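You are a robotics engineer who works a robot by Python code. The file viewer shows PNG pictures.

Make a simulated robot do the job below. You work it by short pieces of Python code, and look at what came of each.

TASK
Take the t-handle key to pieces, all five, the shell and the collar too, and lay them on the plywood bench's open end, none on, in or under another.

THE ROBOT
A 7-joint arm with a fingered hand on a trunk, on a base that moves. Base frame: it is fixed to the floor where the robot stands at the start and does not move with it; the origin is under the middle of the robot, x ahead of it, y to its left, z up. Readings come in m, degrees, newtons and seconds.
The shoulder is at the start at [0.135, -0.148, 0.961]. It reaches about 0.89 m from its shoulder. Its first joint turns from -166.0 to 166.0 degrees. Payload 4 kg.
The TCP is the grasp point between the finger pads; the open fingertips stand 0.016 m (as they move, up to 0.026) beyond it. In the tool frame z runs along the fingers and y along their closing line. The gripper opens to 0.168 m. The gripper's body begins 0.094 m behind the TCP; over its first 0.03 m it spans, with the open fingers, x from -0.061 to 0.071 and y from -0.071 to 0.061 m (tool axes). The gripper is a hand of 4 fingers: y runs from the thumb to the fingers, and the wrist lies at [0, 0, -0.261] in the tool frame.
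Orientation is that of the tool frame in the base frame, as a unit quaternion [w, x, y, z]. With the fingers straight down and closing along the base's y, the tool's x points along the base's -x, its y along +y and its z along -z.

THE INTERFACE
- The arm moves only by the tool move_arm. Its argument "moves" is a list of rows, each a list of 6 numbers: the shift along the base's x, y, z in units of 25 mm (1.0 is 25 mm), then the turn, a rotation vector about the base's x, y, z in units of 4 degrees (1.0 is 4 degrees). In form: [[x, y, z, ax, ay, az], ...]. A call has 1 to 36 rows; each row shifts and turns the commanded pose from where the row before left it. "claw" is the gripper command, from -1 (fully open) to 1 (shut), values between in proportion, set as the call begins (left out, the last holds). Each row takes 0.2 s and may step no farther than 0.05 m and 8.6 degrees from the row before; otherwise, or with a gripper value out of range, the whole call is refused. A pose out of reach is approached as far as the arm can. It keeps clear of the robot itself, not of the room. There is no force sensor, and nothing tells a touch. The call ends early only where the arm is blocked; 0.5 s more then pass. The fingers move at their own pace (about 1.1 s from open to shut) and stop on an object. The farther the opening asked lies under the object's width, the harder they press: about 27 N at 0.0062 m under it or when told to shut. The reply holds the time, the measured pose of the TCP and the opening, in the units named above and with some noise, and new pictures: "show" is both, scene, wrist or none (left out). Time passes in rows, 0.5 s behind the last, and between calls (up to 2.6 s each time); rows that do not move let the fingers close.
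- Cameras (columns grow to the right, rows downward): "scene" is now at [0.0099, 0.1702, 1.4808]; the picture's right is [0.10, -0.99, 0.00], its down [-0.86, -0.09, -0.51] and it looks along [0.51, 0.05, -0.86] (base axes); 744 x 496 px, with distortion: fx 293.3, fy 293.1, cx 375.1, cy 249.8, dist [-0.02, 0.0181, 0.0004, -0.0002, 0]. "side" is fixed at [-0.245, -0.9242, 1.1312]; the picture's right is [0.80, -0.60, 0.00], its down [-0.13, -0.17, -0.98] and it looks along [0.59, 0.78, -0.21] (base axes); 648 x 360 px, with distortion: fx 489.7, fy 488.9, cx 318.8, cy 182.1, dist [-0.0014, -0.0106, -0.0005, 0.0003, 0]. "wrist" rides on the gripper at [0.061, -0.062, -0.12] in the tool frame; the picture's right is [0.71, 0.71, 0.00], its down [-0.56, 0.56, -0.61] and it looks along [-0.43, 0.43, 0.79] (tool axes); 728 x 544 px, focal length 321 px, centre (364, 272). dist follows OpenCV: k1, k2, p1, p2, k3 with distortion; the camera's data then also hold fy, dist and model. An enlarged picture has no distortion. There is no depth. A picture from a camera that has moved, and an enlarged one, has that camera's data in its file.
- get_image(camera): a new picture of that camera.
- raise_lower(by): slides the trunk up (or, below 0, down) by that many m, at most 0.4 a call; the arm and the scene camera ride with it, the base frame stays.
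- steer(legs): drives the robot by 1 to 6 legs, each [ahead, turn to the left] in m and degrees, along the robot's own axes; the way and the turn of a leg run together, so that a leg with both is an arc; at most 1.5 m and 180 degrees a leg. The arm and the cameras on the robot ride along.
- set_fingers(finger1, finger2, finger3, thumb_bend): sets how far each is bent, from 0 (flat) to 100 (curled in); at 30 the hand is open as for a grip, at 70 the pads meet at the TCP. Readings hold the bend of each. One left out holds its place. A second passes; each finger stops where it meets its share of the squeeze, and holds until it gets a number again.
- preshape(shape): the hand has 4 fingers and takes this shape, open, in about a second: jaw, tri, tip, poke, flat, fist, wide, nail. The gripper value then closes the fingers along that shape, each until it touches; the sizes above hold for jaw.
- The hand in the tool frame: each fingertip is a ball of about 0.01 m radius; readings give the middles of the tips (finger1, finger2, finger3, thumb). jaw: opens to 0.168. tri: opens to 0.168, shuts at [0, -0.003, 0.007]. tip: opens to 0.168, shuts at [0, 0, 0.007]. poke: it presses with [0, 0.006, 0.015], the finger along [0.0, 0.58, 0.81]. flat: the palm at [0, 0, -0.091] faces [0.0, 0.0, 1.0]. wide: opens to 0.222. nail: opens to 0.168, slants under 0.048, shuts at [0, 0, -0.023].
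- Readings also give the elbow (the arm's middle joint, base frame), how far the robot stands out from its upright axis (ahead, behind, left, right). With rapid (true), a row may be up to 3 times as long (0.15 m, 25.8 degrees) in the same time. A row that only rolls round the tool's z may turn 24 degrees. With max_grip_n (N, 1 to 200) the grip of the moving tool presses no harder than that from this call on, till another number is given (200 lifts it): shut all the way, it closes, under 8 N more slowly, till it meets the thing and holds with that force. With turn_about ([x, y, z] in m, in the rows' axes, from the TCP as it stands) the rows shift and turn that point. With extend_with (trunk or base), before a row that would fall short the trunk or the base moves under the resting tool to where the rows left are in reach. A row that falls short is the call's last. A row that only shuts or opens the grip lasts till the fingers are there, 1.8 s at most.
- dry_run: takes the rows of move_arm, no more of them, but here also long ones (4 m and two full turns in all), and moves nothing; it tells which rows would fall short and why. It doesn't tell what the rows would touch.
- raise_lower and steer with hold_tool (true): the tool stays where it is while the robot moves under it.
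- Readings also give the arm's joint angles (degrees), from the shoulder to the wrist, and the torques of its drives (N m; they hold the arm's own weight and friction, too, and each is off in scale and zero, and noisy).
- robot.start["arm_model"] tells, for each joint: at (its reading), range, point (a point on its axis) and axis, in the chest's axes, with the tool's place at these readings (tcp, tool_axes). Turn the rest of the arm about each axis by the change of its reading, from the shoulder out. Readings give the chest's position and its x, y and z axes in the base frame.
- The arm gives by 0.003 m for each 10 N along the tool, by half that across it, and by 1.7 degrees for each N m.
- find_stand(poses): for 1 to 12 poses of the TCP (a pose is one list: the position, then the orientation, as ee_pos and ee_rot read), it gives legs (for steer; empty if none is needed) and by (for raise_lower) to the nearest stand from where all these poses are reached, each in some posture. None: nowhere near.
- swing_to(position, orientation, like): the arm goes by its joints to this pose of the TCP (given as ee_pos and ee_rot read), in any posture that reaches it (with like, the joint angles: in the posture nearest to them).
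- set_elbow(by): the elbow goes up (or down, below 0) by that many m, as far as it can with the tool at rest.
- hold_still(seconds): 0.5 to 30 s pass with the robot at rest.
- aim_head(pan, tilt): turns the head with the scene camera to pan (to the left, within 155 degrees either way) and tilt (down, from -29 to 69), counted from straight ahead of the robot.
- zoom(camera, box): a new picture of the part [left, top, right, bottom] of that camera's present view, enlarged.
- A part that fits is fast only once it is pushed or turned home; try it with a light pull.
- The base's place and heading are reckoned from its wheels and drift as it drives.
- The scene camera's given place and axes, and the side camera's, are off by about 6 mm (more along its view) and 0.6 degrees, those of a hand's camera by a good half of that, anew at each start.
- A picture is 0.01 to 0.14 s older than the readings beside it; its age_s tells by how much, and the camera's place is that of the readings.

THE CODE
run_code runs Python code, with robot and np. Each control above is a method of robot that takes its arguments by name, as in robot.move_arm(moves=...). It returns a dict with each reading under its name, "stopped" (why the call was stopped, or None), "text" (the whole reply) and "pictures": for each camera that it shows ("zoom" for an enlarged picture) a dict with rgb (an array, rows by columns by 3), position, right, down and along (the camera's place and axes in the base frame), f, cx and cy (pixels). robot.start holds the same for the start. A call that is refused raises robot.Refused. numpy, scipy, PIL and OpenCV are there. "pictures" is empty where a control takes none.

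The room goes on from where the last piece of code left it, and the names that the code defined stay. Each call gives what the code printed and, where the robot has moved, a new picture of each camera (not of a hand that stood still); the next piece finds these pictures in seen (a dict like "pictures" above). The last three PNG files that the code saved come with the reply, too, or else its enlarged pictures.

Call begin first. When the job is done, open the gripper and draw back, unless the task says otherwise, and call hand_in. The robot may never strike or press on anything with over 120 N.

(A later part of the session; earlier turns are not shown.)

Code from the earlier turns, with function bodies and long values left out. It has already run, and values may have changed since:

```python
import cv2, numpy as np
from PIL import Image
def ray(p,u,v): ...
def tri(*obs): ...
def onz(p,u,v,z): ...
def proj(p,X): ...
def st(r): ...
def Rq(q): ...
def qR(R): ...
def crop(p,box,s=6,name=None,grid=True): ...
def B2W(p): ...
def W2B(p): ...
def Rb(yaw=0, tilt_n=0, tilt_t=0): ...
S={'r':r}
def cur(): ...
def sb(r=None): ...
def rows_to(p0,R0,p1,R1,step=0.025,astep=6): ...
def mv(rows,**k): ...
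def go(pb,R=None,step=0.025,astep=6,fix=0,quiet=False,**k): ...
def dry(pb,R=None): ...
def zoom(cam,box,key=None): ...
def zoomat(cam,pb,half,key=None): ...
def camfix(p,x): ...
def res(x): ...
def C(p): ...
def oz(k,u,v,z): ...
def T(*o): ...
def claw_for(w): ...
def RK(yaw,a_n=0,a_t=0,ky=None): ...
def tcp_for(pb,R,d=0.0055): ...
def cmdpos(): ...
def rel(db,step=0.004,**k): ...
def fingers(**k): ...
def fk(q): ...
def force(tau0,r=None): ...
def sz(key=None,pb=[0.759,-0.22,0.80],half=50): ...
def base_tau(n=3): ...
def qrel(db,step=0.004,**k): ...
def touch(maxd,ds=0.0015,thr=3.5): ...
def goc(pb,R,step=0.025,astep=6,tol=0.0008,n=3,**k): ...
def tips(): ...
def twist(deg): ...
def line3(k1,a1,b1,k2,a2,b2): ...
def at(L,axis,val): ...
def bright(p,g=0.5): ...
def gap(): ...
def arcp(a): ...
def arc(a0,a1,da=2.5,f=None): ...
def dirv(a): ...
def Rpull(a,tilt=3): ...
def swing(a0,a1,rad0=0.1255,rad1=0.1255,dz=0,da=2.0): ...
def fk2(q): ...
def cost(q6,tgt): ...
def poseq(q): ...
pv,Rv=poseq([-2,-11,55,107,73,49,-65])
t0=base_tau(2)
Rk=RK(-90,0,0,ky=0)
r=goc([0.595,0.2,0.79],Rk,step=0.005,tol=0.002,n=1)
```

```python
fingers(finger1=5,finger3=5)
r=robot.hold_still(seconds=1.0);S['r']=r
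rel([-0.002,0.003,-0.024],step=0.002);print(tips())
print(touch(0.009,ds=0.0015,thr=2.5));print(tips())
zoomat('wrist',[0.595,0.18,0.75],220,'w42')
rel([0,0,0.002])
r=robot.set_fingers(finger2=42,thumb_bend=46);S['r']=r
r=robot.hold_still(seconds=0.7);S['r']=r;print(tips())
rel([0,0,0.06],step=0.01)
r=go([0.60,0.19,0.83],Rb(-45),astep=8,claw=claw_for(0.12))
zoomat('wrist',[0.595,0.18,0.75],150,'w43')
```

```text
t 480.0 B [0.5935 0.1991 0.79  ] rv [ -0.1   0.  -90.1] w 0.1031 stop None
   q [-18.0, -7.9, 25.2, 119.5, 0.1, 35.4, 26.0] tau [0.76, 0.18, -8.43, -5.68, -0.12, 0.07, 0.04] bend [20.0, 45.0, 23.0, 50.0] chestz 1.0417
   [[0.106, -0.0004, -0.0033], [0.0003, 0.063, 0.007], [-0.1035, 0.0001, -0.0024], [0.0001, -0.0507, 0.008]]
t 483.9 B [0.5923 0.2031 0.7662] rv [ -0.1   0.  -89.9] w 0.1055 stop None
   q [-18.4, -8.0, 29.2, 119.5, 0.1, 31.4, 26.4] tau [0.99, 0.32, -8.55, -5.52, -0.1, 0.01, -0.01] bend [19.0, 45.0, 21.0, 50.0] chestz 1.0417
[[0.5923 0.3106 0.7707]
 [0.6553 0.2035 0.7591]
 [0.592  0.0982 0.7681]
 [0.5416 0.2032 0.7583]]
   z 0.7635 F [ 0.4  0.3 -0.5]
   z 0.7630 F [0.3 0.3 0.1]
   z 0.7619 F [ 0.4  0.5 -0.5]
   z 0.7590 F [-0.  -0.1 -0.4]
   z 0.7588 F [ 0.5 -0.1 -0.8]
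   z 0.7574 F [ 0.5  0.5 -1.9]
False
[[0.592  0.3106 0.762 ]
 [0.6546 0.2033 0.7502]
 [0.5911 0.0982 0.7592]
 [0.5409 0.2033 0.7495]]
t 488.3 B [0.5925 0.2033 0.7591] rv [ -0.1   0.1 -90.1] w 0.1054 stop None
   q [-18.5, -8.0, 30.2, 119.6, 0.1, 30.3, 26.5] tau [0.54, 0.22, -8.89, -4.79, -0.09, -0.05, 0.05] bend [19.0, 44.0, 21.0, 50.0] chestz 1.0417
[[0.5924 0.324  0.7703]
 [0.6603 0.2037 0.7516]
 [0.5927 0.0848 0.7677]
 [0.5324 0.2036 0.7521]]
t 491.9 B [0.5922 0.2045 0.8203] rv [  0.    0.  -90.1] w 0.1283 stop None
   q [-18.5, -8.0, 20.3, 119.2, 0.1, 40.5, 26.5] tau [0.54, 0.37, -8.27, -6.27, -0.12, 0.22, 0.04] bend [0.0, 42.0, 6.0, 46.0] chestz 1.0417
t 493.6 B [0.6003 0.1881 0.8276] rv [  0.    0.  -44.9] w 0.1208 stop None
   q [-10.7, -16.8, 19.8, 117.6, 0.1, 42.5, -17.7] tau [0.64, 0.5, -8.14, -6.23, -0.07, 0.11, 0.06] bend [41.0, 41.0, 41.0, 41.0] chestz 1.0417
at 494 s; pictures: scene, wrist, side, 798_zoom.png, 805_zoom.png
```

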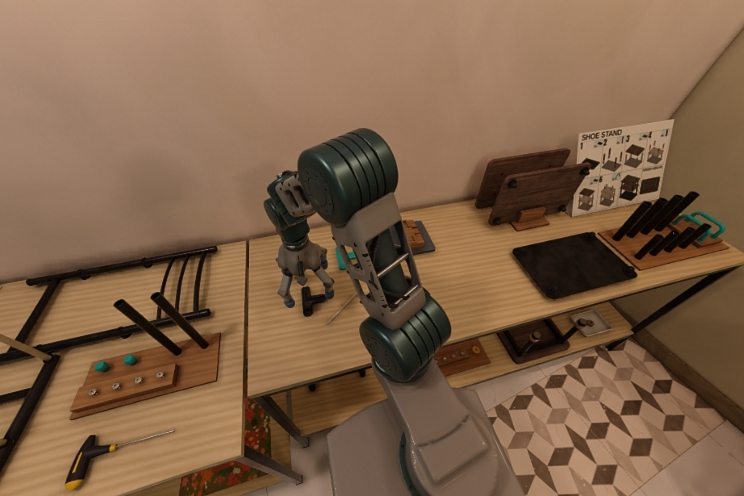

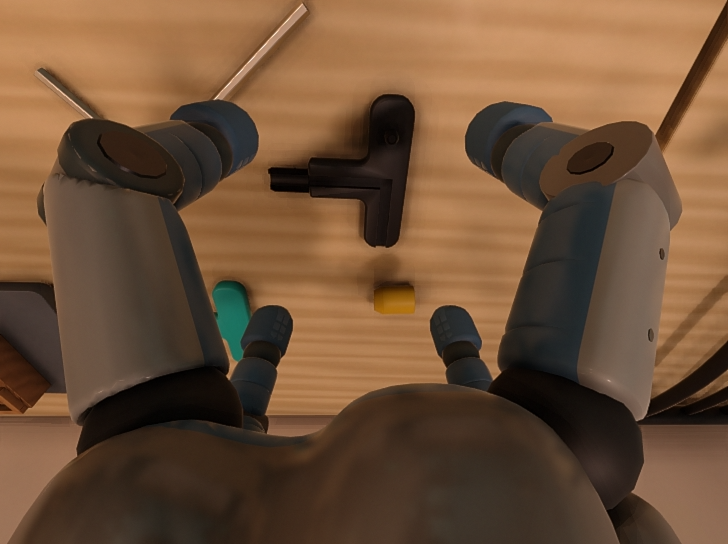

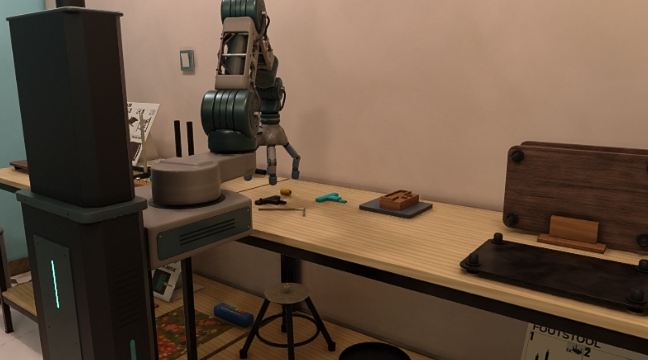

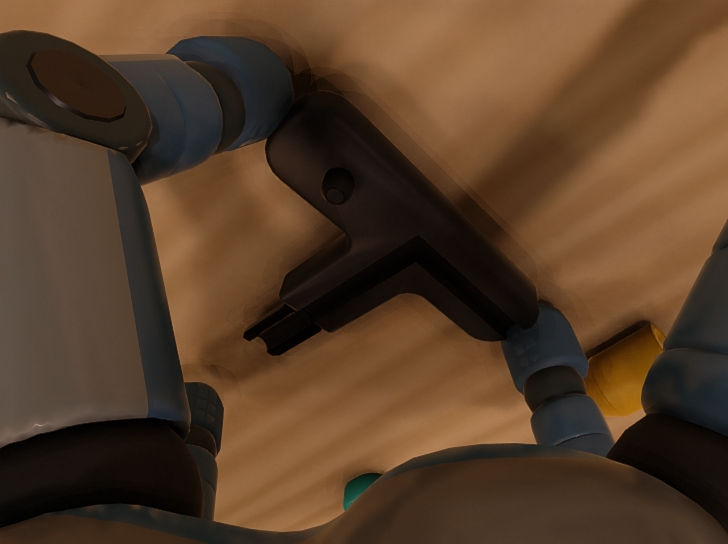

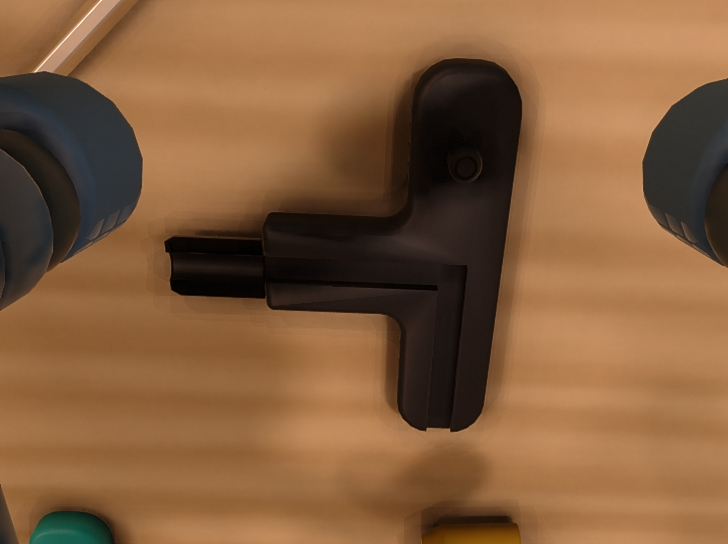

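```python
E={}
for n,u,v in [('f1',412,120),('b1',520,120),('f2',399,390),('b2',486,390),('near',468,66),('far',438,429),('nn',330,226),('nf',330,310)]: E[n]=oz('w43',u,v,0.7535);print(n,E[n])
m1=(E['f1']+E['b1'])/2;m2=(E['f2']+E['b2'])/2;yb=np.degrees(np.arctan2(*(m2-m1)[[1,0]]));nb=((E['nn']+E['nf'])/2)[0]
cb=m1+(m2-m1)*(nb-m1[0])/(m2[0]-m1[0]);print(yb,cb)
Rg=Rb(-45+yb);GB=np.array([cb[0],cb[1]-0.0008,0.7585])
r=goc(GB+[0,0,0.03],Rg,step=0.012,claw=claw_for(0.078),tol=0.0015)
r=goc(GB+[0,0,0.003],Rg,step=0.005,tol=0.001)
print(touch(0.006,ds=0.001,thr=1.8))
rel([0,0,0.001])
r=mv([[0]*6]*4,claw=1,max_grip_n=10);sb();print(tips())
r=mv([[0]*6]*2,claw=1,max_grip_n=20)
rel([0,0,0.016],step=0.003);print(tips())
zoomat('side',GB,35)
```

```text
f1 [0.5581 0.1929 0.7535]
b1 [0.558  0.2177 0.7535]
f2 [0.6297 0.1904 0.7535]
b2 [0.6296 0.2153 0.7535]
near [0.547  0.2051 0.7535]
far [0.643  0.202  0.7535]
nn [0.5826 0.1729 0.7535]
nf [0.6051 0.1718 0.7535]
-1.9899009976531243 [0.5938 0.2041 0.7535]
t 494.9 B [0.593  0.2039 0.7892] rv [ -0.2  -0.1 -46.6] w 0.0746 stop None
   q [-12.6, -16.9, 26.0, 118.2, 0.2, 36.0, -14.1] tau [0.3, 0.16, -8.6, -5.96, -0.23, -0.05, 0.06] bend [52.0, 53.0, 52.0, 52.0] chestz 1.0418
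t 496.9 B [0.594  0.2039 0.7608] rv [  0.4   0.1 -47.1] w 0.0775 stop None
   q [-12.4, -16.6, 30.6, 118.4, -0.3, 30.9, -13.8] tau [0.67, 0.25, -8.87, -5.06, -0.11, 0.09, 0.04] bend [52.0, 52.0, 52.0, 51.0] chestz 1.0417
   z 0.7608 F [ 0.   0.  -0.3]
   z 0.7608 F [-0.1 -0.3 -0.5]
   z 0.7584 F [ 0.4 -0.1 -1.1]
   z 0.7583 F [-0.2 -0.1  0.3]
   z 0.7575 F [ 0.5  0.1 -0.6]
   z 0.7571 F [-0.3 -0.5 -2.3]
True
t 500.4 B [0.5956 0.2027 0.7583] rv [ -0.1  -0.1 -47.1] w 0.0778 stop None
   q [-12.5, -16.6, 31.3, 118.1, 0.1, 30.6, -13.9] tau [0.35, 0.26, -9.05, -5.25, -0.04, 0.16, 0.08] bend [52.0, 52.0, 52.0, 51.0] chestz 1.0417
t 502.6 B [0.5945 0.2019 0.7571] rv [ -0.3  -0.1 -47.1] w 0.0405 stop None
   q [-12.5, -16.6, 31.3, 118.1, 0.2, 30.7, -13.9] tau [0.46, 0.21, -8.81, -5.47, -0.15, 0.18, 0.05] bend [61.0, 61.0, 61.0, 61.0] chestz 1.0417
[[0.5751 0.2231 0.7508]
 [0.615  0.2209 0.7511]
 [0.6146 0.1807 0.7517]
 [0.5741 0.1825 0.7516]]
t 505.0 B [0.5938 0.2031 0.774 ] rv [ -0.3  -0.1 -47.1] w 0.04 stop None
   q [-12.5, -16.6, 28.7, 118.1, 0.2, 33.3, -13.9] tau [0.63, 0.27, -8.62, -5.71, -0.1, 0.09, 0.03] bend [62.0, 62.0, 61.0, 61.0] chestz 1.0417
[[0.5757 0.2236 0.7679]
 [0.6139 0.2215 0.7689]
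 [0.6136 0.183  0.7677]
 [0.5739 0.1851 0.7674]]
at 505 s; pictures: scene, wrist, side, 823_zoom.png
```

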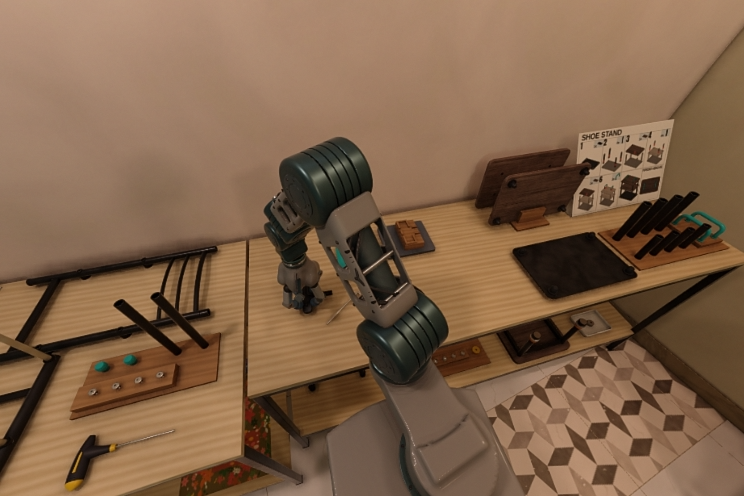

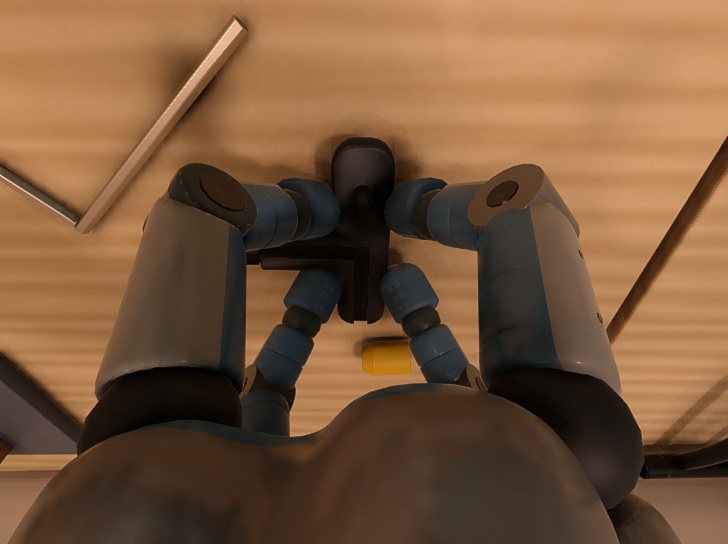

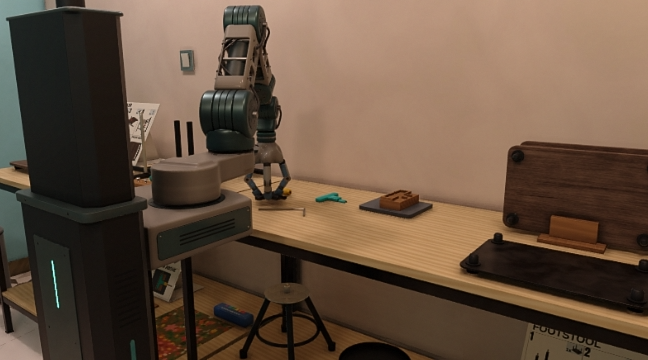

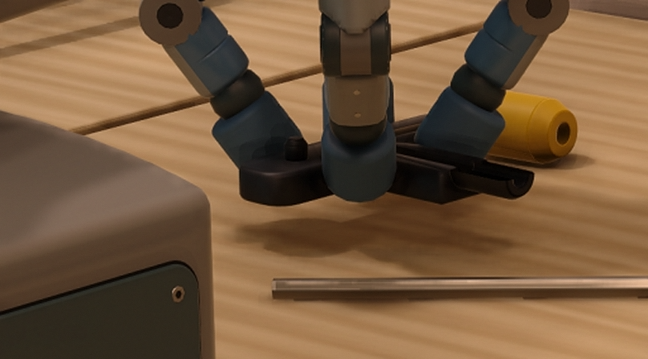

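```python
r=go([0.62,0.17,0.80],Rg,step=0.01)
r=go([0.66,0.07,0.82],Rg,step=0.015)
dry(pv,Rv)
r=go(pv,Rv,step=0.015,astep=3);print(r['fingertips'])
a=zoomat('side',W2B(cur()[0])+[0,0,0.01],55,'bu')
Image.fromarray(cv2.resize(bright(a,0.5),None,fx=2,fy=2,interpolation=cv2.INTER_CUBIC)).save('a.png')
b=zoomat('wrist',W2B(cur()[0]),130,'bw')
Image.fromarray(bright(b,0.5)).save('b.png')
```

```text
t 506.5 B [0.6219 0.1687 0.7987] rv [  0.4   0.1 -47.1] w 0.0401 stop None
   q [-8.5, -15.0, 26.1, 115.2, -0.4, 38.4, -19.1] tau [0.49, 0.15, -8.52, -6.11, -0.12, -0.02, 0.04] bend [62.0, 62.0, 61.0, 61.0] chestz 1.0417
t 508.6 B [0.6592 0.0701 0.8227] rv [  0.    0.  -47.1] w 0.0401 stop None
   q [0.6, -11.9, 24.9, 111.1, 0.0, 44.1, -31.6] tau [0.5, 0.38, -9.26, -6.71, 0.04, 0.23, 0.0] bend [62.0, 62.0, 61.0, 61.0] chestz 1.0417
every row is in reach
fingertips at the last pose, as now bent (base frame): [[0.523, -0.027, 0.827], [0.558, -0.033, 0.815], [0.568, -0.051, 0.848], [0.531, -0.045, 0.86]]
t 513.7 B [ 0.5149 -0.1837  0.8417] rv [-68.2   5.1 -51.5] w 0.0398 stop None
   q [2.7, -18.1, 55.7, 106.7, 73.1, 51.0, -63.7] tau [0.5, 0.39, -9.92, -2.1, 2.8, 0.2, -0.04] bend [62.0, 62.0, 62.0, 61.0] chestz 1.0417
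[[0.0274, 0.0007, 0.006], [-0.0003, 0.0268, 0.006], [-0.0282, 0.0008, 0.0064], [0.0004, -0.0268, 0.0067]]
at 514 s; pictures: scene, wrist, side, a.png, b.png
```

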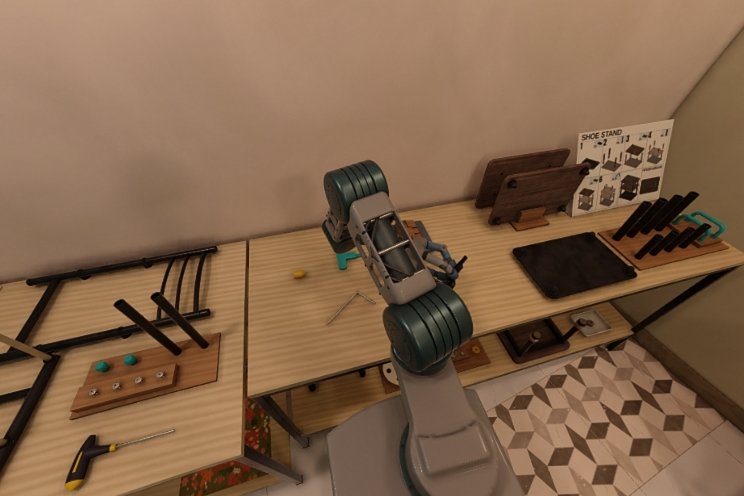

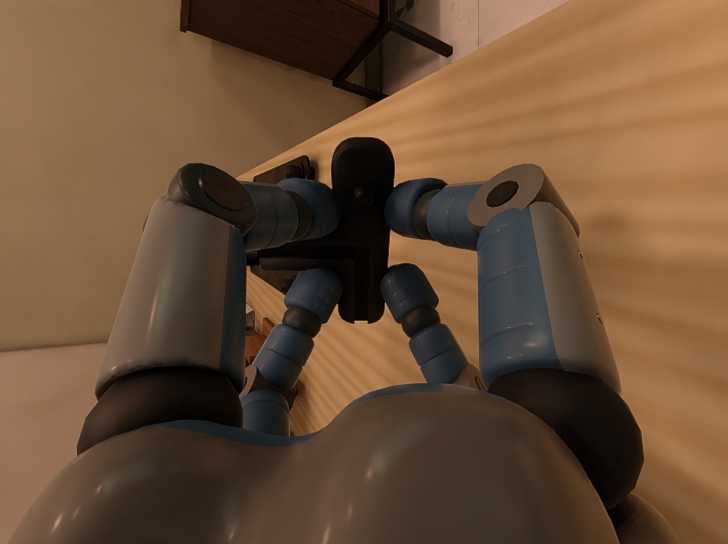

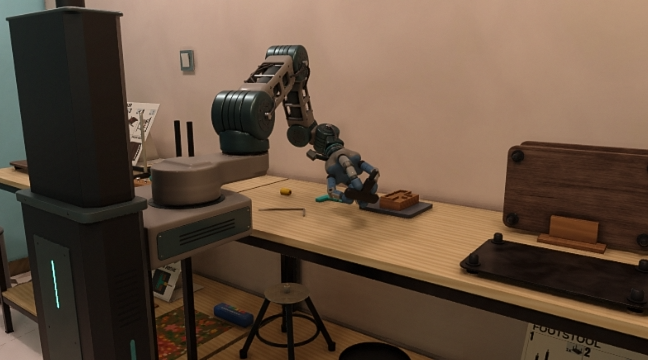

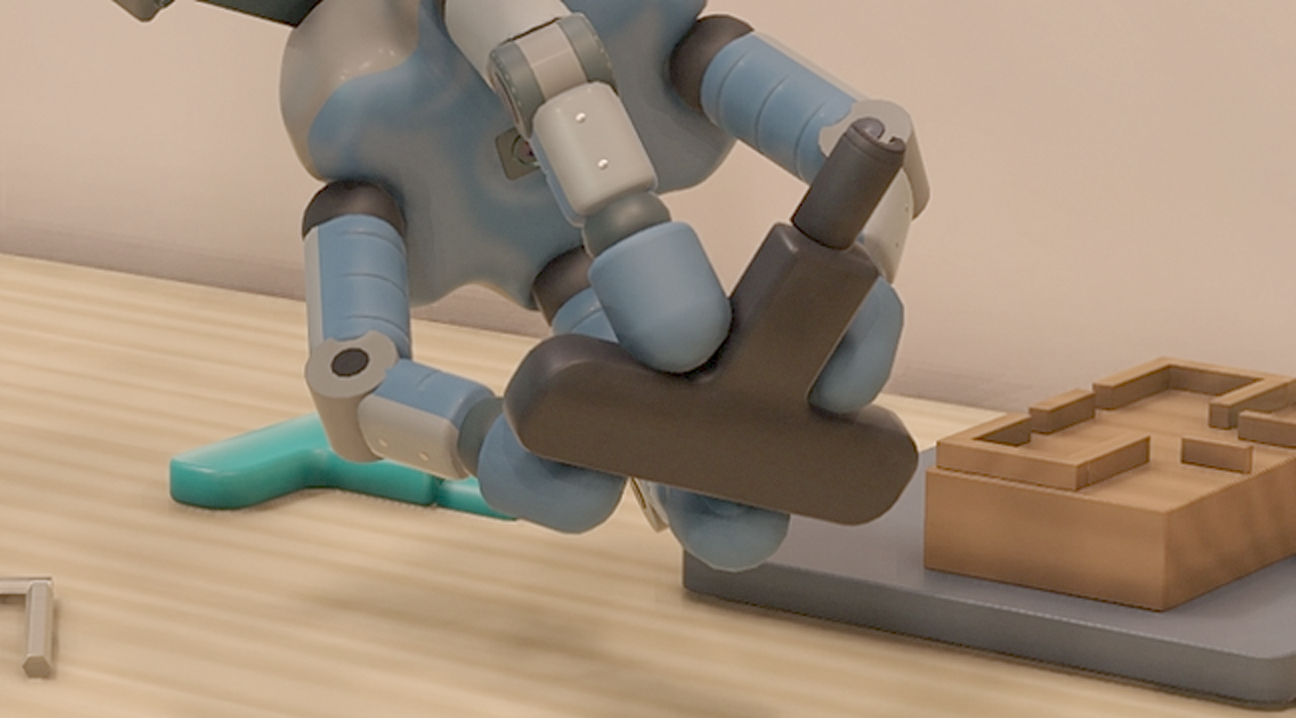

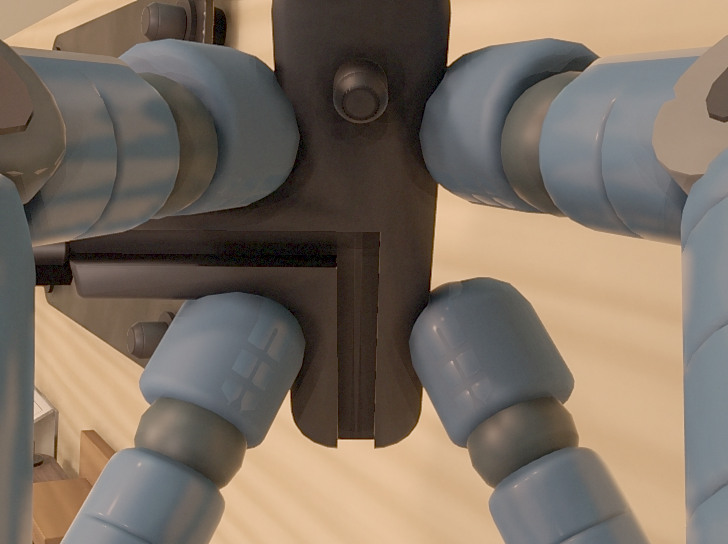

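```python
r=go([0.66,0.07,0.82],Rg,step=0.015,astep=3)
r=go([0.60,0.19,0.80],Rg,step=0.015)
r=goc([0.595,0.2,0.766],Rg,step=0.008,tol=0.002)
print(touch(0.0135,thr=2.2))
rel([0,0,0.0025])
r=mv([[0]*6]*3,claw=claw_for(0.052))
r=mv([[0]*6]*3,claw=claw_for(0.075));sb()
rel([0,0,0.06],step=0.01)
r=mv([[0]*6]*2,claw=-1,max_grip_n=200)
r=go([0.62,0.2,0.93],Rb(-45))
ims=[bright(zoom('side',b),0.6) for b in [[60,250,258,360],[230,250,428,360],[450,250,648,360],[330,170,528,280]]]
Image.fromarray(np.vstack([np.hstack(ims[:2]),np.hstack(ims[2:])])).save('a.png')
robot.aim_head(pan=-35,tilt=50)
p=robot.get_image(camera='scene')['pictures']['scene']
ims=[bright(zoomat('scene',q,h),0.7) for q,h in [([0.75,-0.28,0.745],90),([0.5,-0.25,0.745],110),([0.45,-0.4,0.25],110),([0.75,-0.85,0.85],90)]]
Image.fromarray(np.vstack([np.hstack(ims[:2]),np.hstack(ims[2:])])).save('b.png')
```

```text
t 518.8 B [0.6616 0.0714 0.8188] rv [  0.2  -0.3 -47.1] w 0.04 stop None
   q [0.2, -11.2, 25.6, 110.9, -0.1, 43.2, -31.9] tau [0.95, 0.3, -9.3, -6.18, -0.19, -0.04, 0.01] bend [62.0, 62.0, 62.0, 61.0] chestz 1.0417
t 521.1 B [0.6004 0.1887 0.8007] rv [  0.1   0.1 -47.1] w 0.04 stop None
   q [-11.4, -15.5, 23.9, 118.4, -0.2, 37.7, -15.9] tau [0.25, 0.2, -8.31, -5.88, -0.25, 0.11, 0.05] bend [62.0, 62.0, 62.0, 61.0] chestz 1.0417
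t 522.6 B [0.595  0.2003 0.7663] rv [  0.1   0.1 -47.1] w 0.0401 stop None
   q [-12.7, -15.7, 29.8, 118.4, -0.3, 31.9, -14.4] tau [0.67, 0.09, -9.08, -5.13, -0.13, 0.01, 0.01] bend [62.0, 62.0, 62.0, 61.0] chestz 1.0417
   z 0.7646 F [ 0.1  0.2 -0.4]
   z 0.7633 F [-0.1 -0.3  1. ]
   z 0.7618 F [ 0.  -0.1  0.1]
   z 0.7594 F [ 0.1 -0.4  0.2]
   z 0.7583 F [-0.1 -0.1  0.3]
   z 0.7572 F [-0.1 -0.4  0.3]
   z 0.7564 F [ 0.1  0.6 -3.3]
True
t 529.6 B [0.594  0.2    0.7579] rv [  0.1   0.2 -47.1] w 0.0404 stop None
   q [-12.6, -15.8, 30.9, 118.7, -0.3, 30.4, -14.4] tau [0.88, 0.27, -9.12, -4.94, -0.15, -0.07, 0.0] bend [62.0, 62.0, 62.0, 61.0] chestz 1.0417
t 532.2 B [0.594  0.1998 0.7581] rv [  0.1   0.1 -47.1] w 0.0744 stop None
   q [-12.6, -15.8, 30.9, 118.7, -0.3, 30.4, -14.4] tau [0.73, 0.26, -8.79, -5.02, -0.12, 0.12, 0.02] bend [52.0, 52.0, 52.0, 52.0] chestz 1.0417
t 533.8 B [0.592  0.1999 0.8175] rv [  0.3   0.1 -47.1] w 0.0744 stop None
   q [-12.6, -15.9, 21.1, 118.4, -0.3, 40.5, -14.3] tau [0.99, 0.31, -7.98, -6.32, -0.18, 0.2, -0.02] bend [52.0, 52.0, 52.0, 52.0] chestz 1.0417
t 536.5 B [0.6232 0.1991 0.9287] rv [ -0.   -0.1 -44.9] w 0.1674 stop None
   q [-12.1, -14.5, 13.4, 103.5, 0.1, 63.1, -18.6] tau [0.84, 0.11, -7.86, -7.59, 0.05, -0.05, 0.02] bend [30.0, 30.0, 30.0, 30.0] chestz 1.0417
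at 538 s; pictures: scene, wrist, side, a.png, b.png
```

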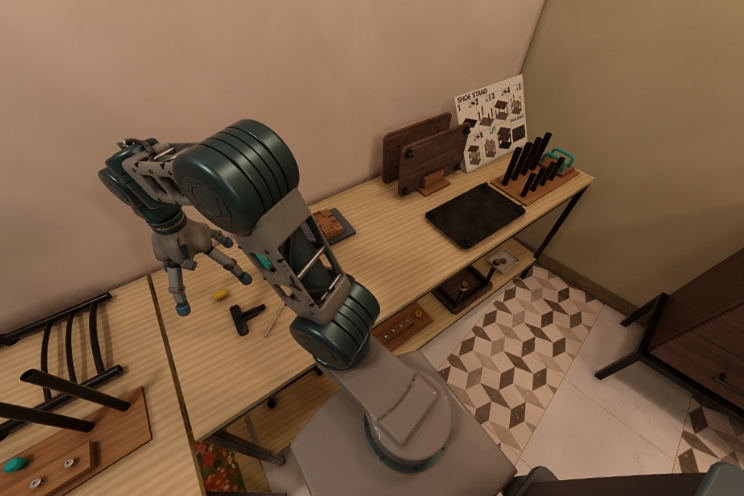

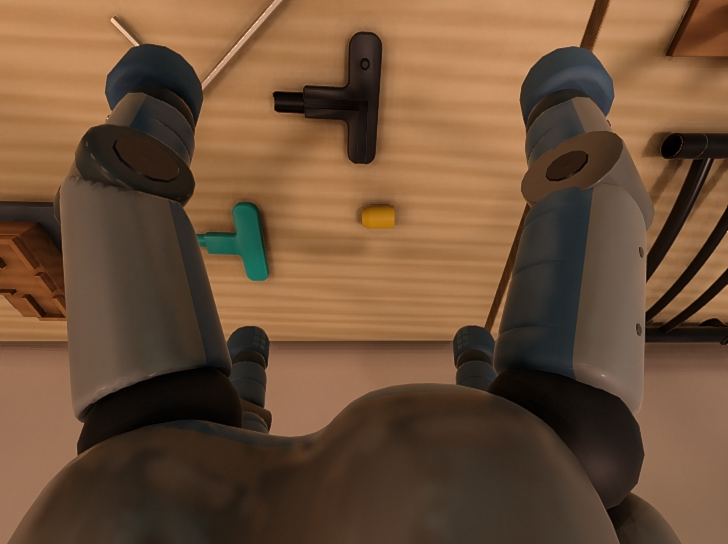

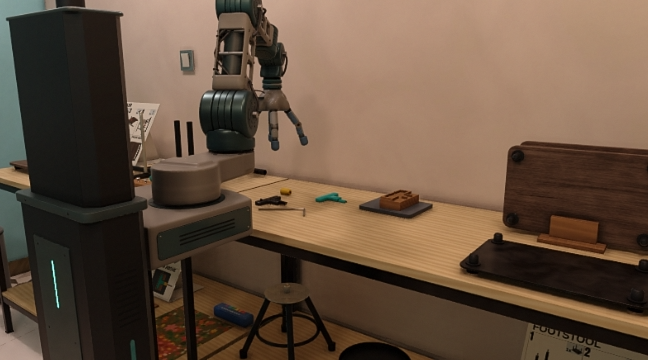

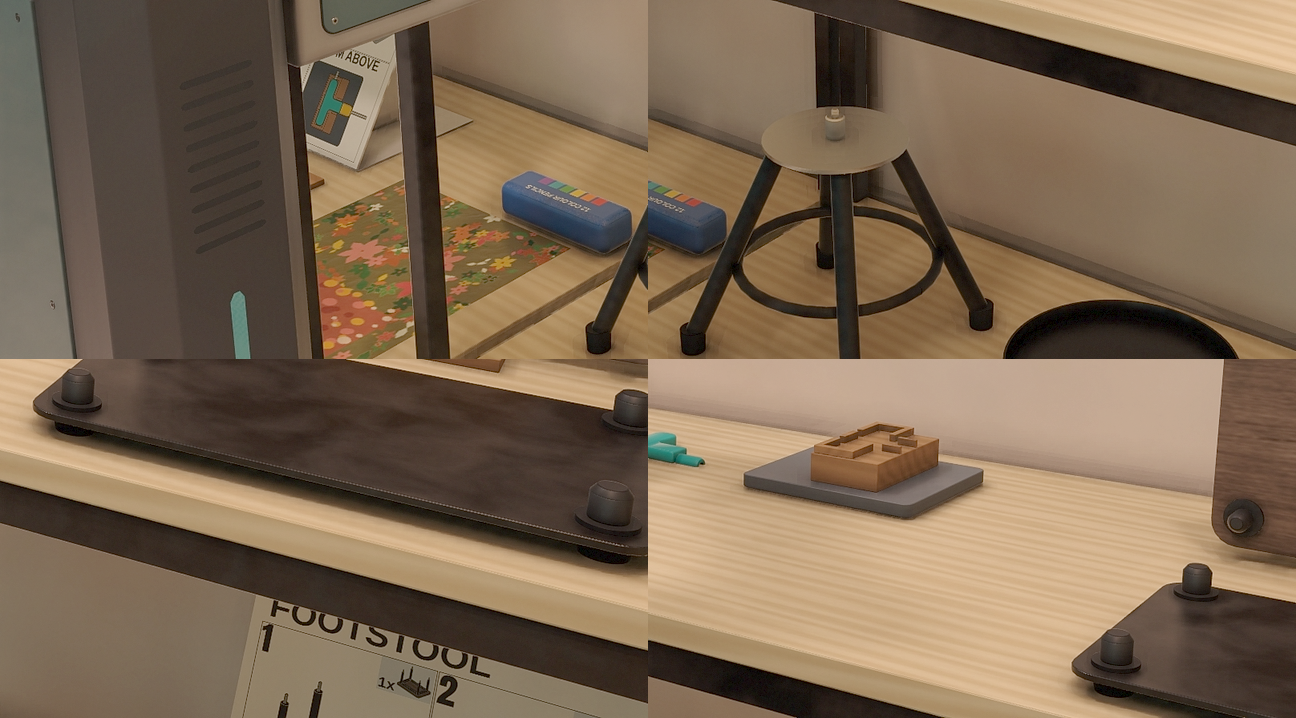

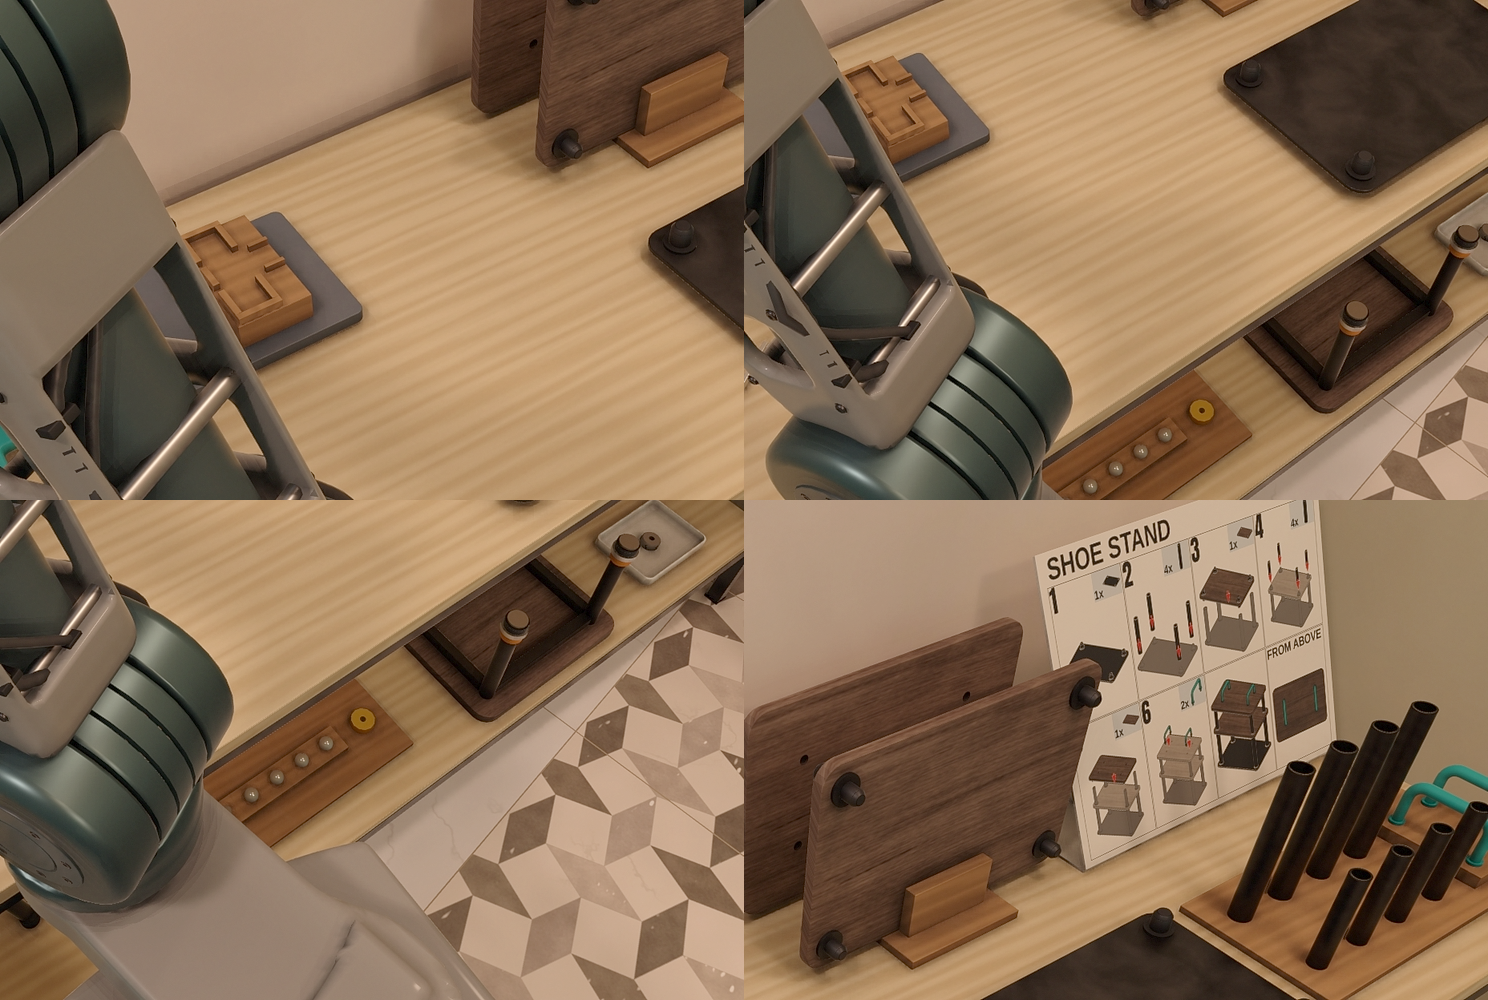

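```python
r=robot.get_image(camera='side')
from PIL import Image
print(r['text'][:1500])
r=robot.zoom(camera='side',box=[100,220,250,330])
```

```text
taken
at 538 s; pictures: 868_zoom.png
```

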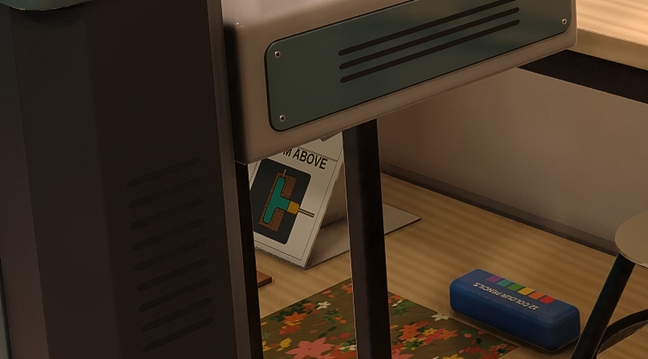

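```python
r=robot.get_image(camera='side')
Image.fromarray(r['pictures']['side']['rgb']).resize((1296,720)).save('a.png')
r=robot.aim_head(pan=20,tilt=50)
S['r']=r
Image.fromarray(r['pictures']['scene']['rgb']).resize((1488,992)).save('b.png')
print(r['text'])
```

```text
time: 539.3
ee_pos: [0.5428, 0.3652, 0.9288]
ee_rot: [0.001, 0.248, 0.969, 0.0]
gripper_width: 0.1674
shape: jaw
bend: [30.0, 30.0, 30.0, 30.0]
fingertips: [[0.0938, 0.0005, 0.0073], [-0.0001, 0.0931, 0.0066], [-0.0939, 0.0002, 0.0067], [-0.0001, -0.0938, 0.0077]]
joint angles: [-12.1, -14.6, 13.4, 103.5, 0.2, 63.1, -18.6]
joint torques: [0.66, 0.16, -7.87, -7.41, -0.08, 0.06, 0.02]
elbow: [0.3451, 0.1821, 1.2883]
trunk travel left (down, up): [-0.525, 0.065]
robot x, y, heading: [0.0705, 0.0215, 16.2]
stands out: [0.632, 0.257, 0.281, 0.267]
chest position: [0.069, 0.0196, 1.0417]
chest axes: [[0.9605, 0.2783, 0.0], [-0.2783, 0.9605, -0.0001], [0.0, 0.0001, 1.0]]
head pan, tilt: [20.0, 50.1]
at 539 s; pictures: scene, wrist, side, a.png, b.png
```

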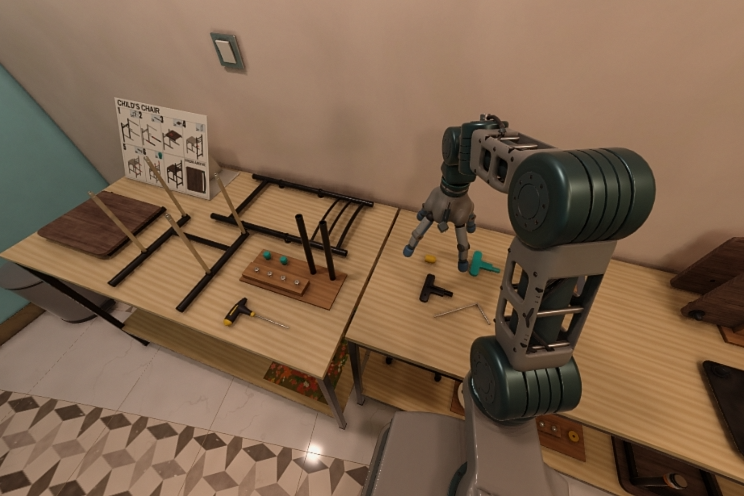

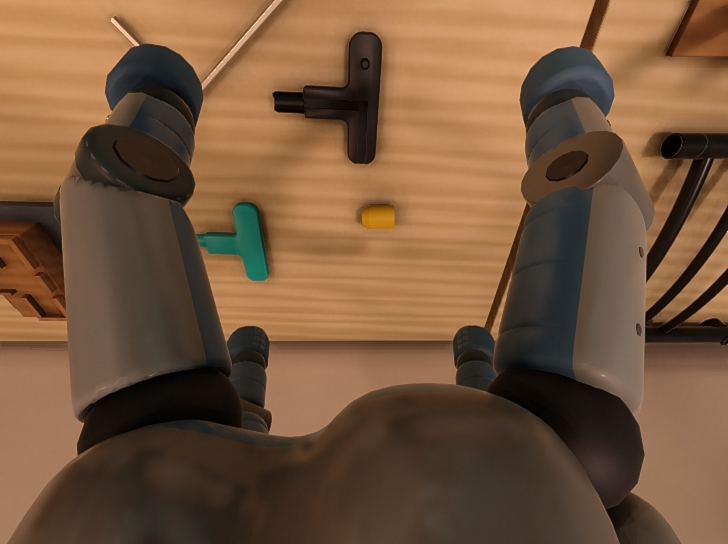

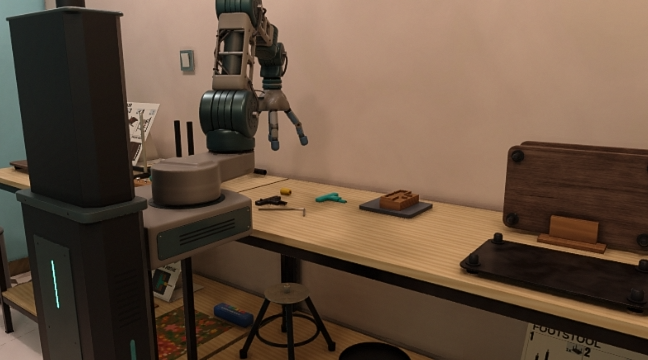

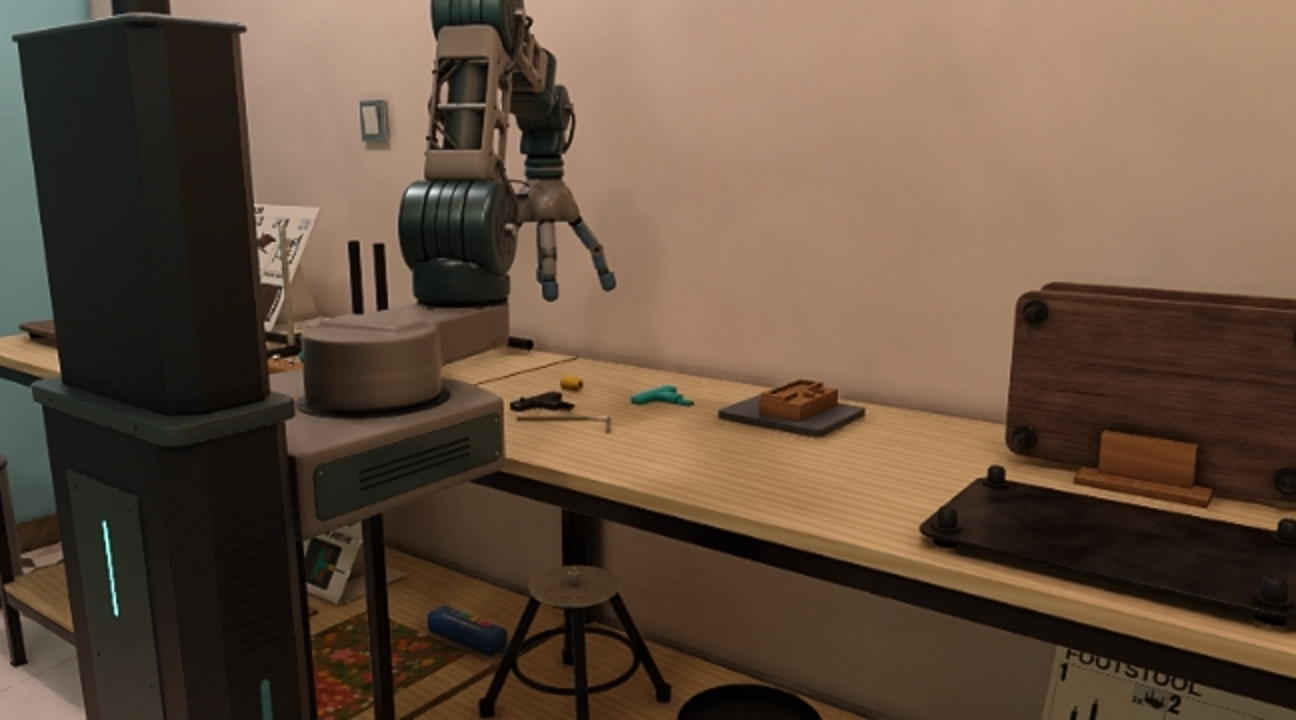

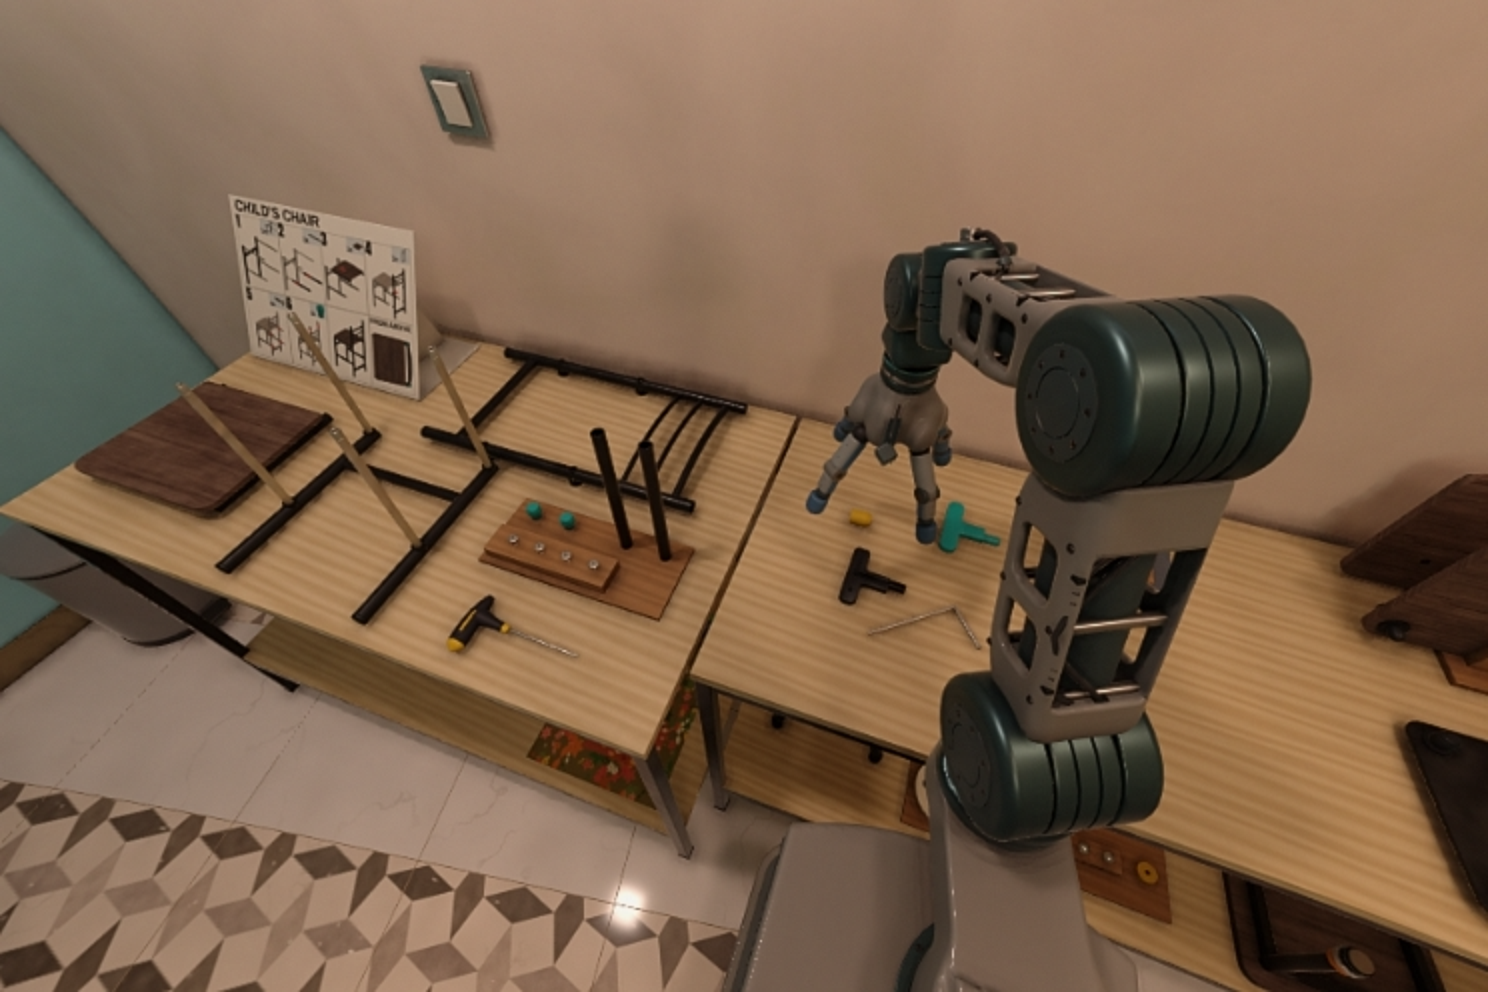

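```python
r=robot.aim_head(pan=150,tilt=50)
Image.fromarray(r['pictures']['scene']['rgb']).save('a.png')
r=robot.aim_head(pan=-150,tilt=50)
S['r']=r
Image.fromarray(r['pictures']['scene']['rgb']).save('b.png')
```

```text
at 546 s; pictures: scene, wrist, side, a.png, b.png
```

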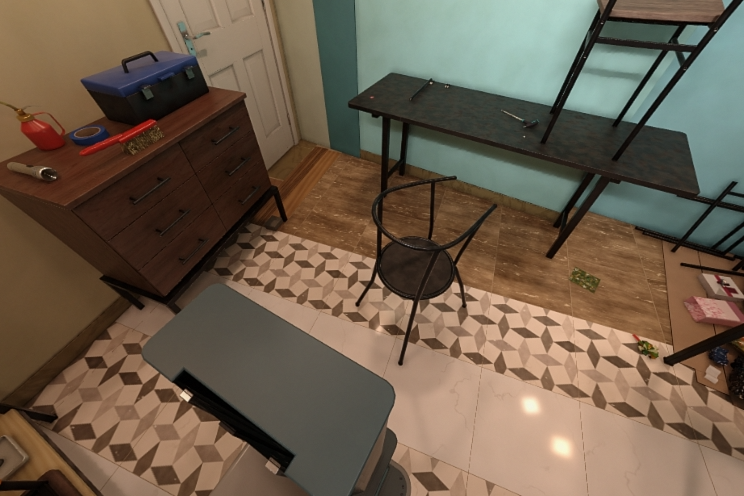

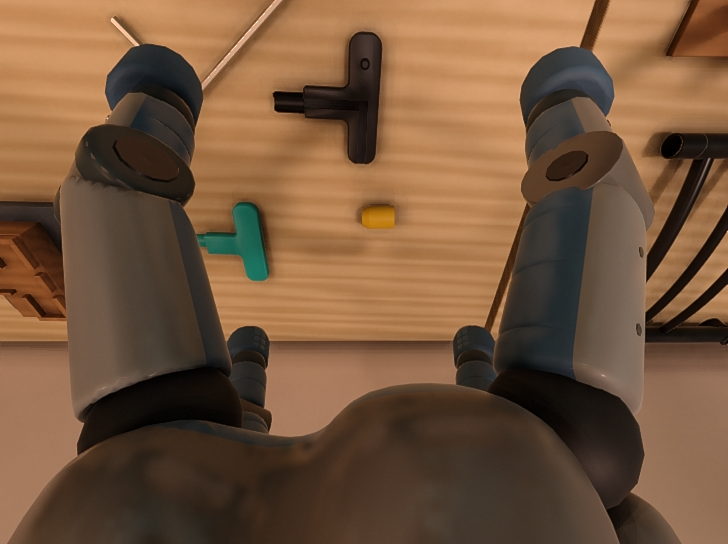

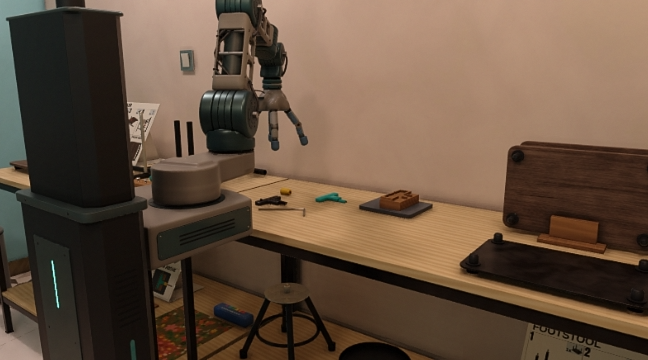

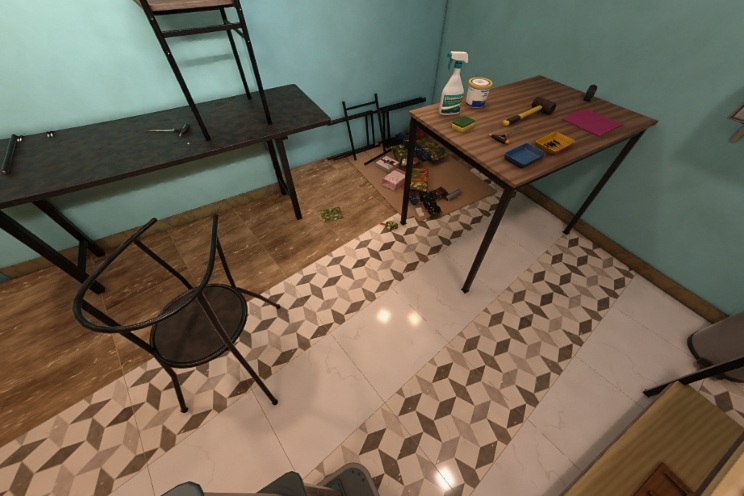

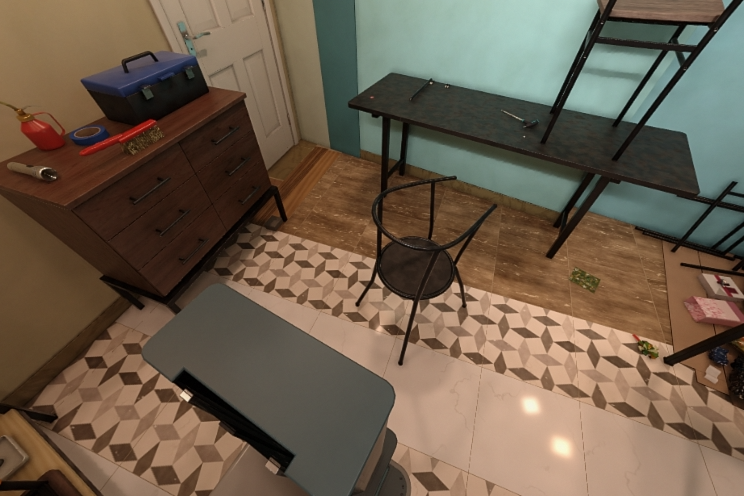

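```python
import inspect
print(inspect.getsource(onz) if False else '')
p=r['pictures']['scene']
def ray(p,u,v):
    d=np.array(p['along'])+np.array(p['right'])*(u-p['cx'])/p['f']+np.array(p['down'])*(v-p['cy'])/p['f']
    return np.array(p['position']),d
for (u,v) in [(401,364),(358,304),(464,306),(175,310)]:
    o,d=ray(p,u,v); q=o+d*(-o[2]/d[2]); print(u,v,W2B(q) if callable(W2B) else W2B@q)
print(W2B(np.array([0.0705,0.0215,0])) if callable(W2B) else W2B@np.array([0.0705,0.0215,0]))
```

```text
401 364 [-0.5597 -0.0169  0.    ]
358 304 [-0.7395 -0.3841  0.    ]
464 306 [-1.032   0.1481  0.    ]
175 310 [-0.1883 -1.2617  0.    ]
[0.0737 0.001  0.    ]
at 546 s; pictures: none, as the robot has not moved
```

```python
o,d=ray(p,435,250)
for z in (0.6,0.7,0.8): q=o+d*((z-o[2])/d[2]); print(z,W2B(q))
r=robot.aim_head(pan=40,tilt=50)
r=robot.steer(legs=[[-0.22,0]]); S['r']=r
print(r['text'])
```

```text
0.6 [-0.8237 -0.0445  0.6   ]
0.7 [-0.738  -0.0257  0.7   ]
0.8 [-0.6523 -0.0069  0.8   ]
time: 551.3
ee_pos: [0.3299, 0.3037, 0.9291]
ee_rot: [0.0, 0.248, 0.969, 0.0]
gripper_width: 0.1674
shape: jaw
bend: [30.0, 30.0, 30.0, 30.0]
fingertips: [[0.0938, 0.0005, 0.0073], [-0.0001, 0.0931, 0.0066], [-0.0939, 0.0002, 0.0067], [-0.0001, -0.0938, 0.0077]]
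joint angles: [-12.1, -14.6, 13.4, 103.5, 0.3, 63.0, -18.6]
joint torques: [0.71, 0.37, -8.09, -7.82, -0.24, 0.28, 0.09]
elbow: [0.1273, 0.1185, 1.2876]
trunk travel left (down, up): [-0.525, 0.065]
robot x, y, heading: [-0.1445, -0.0403, 16.6]
stands out: [0.633, 0.259, 0.281, 0.267]
chest position: [-0.1428, -0.0401, 1.0415]
chest axes: [[0.9599, 0.2802, -0.0008], [-0.2802, 0.9599, -0.0002], [0.0007, 0.0004, 1.0]]
head pan, tilt: [39.9, 50.0]
at 551 s; pictures: scene, wrist, side
```

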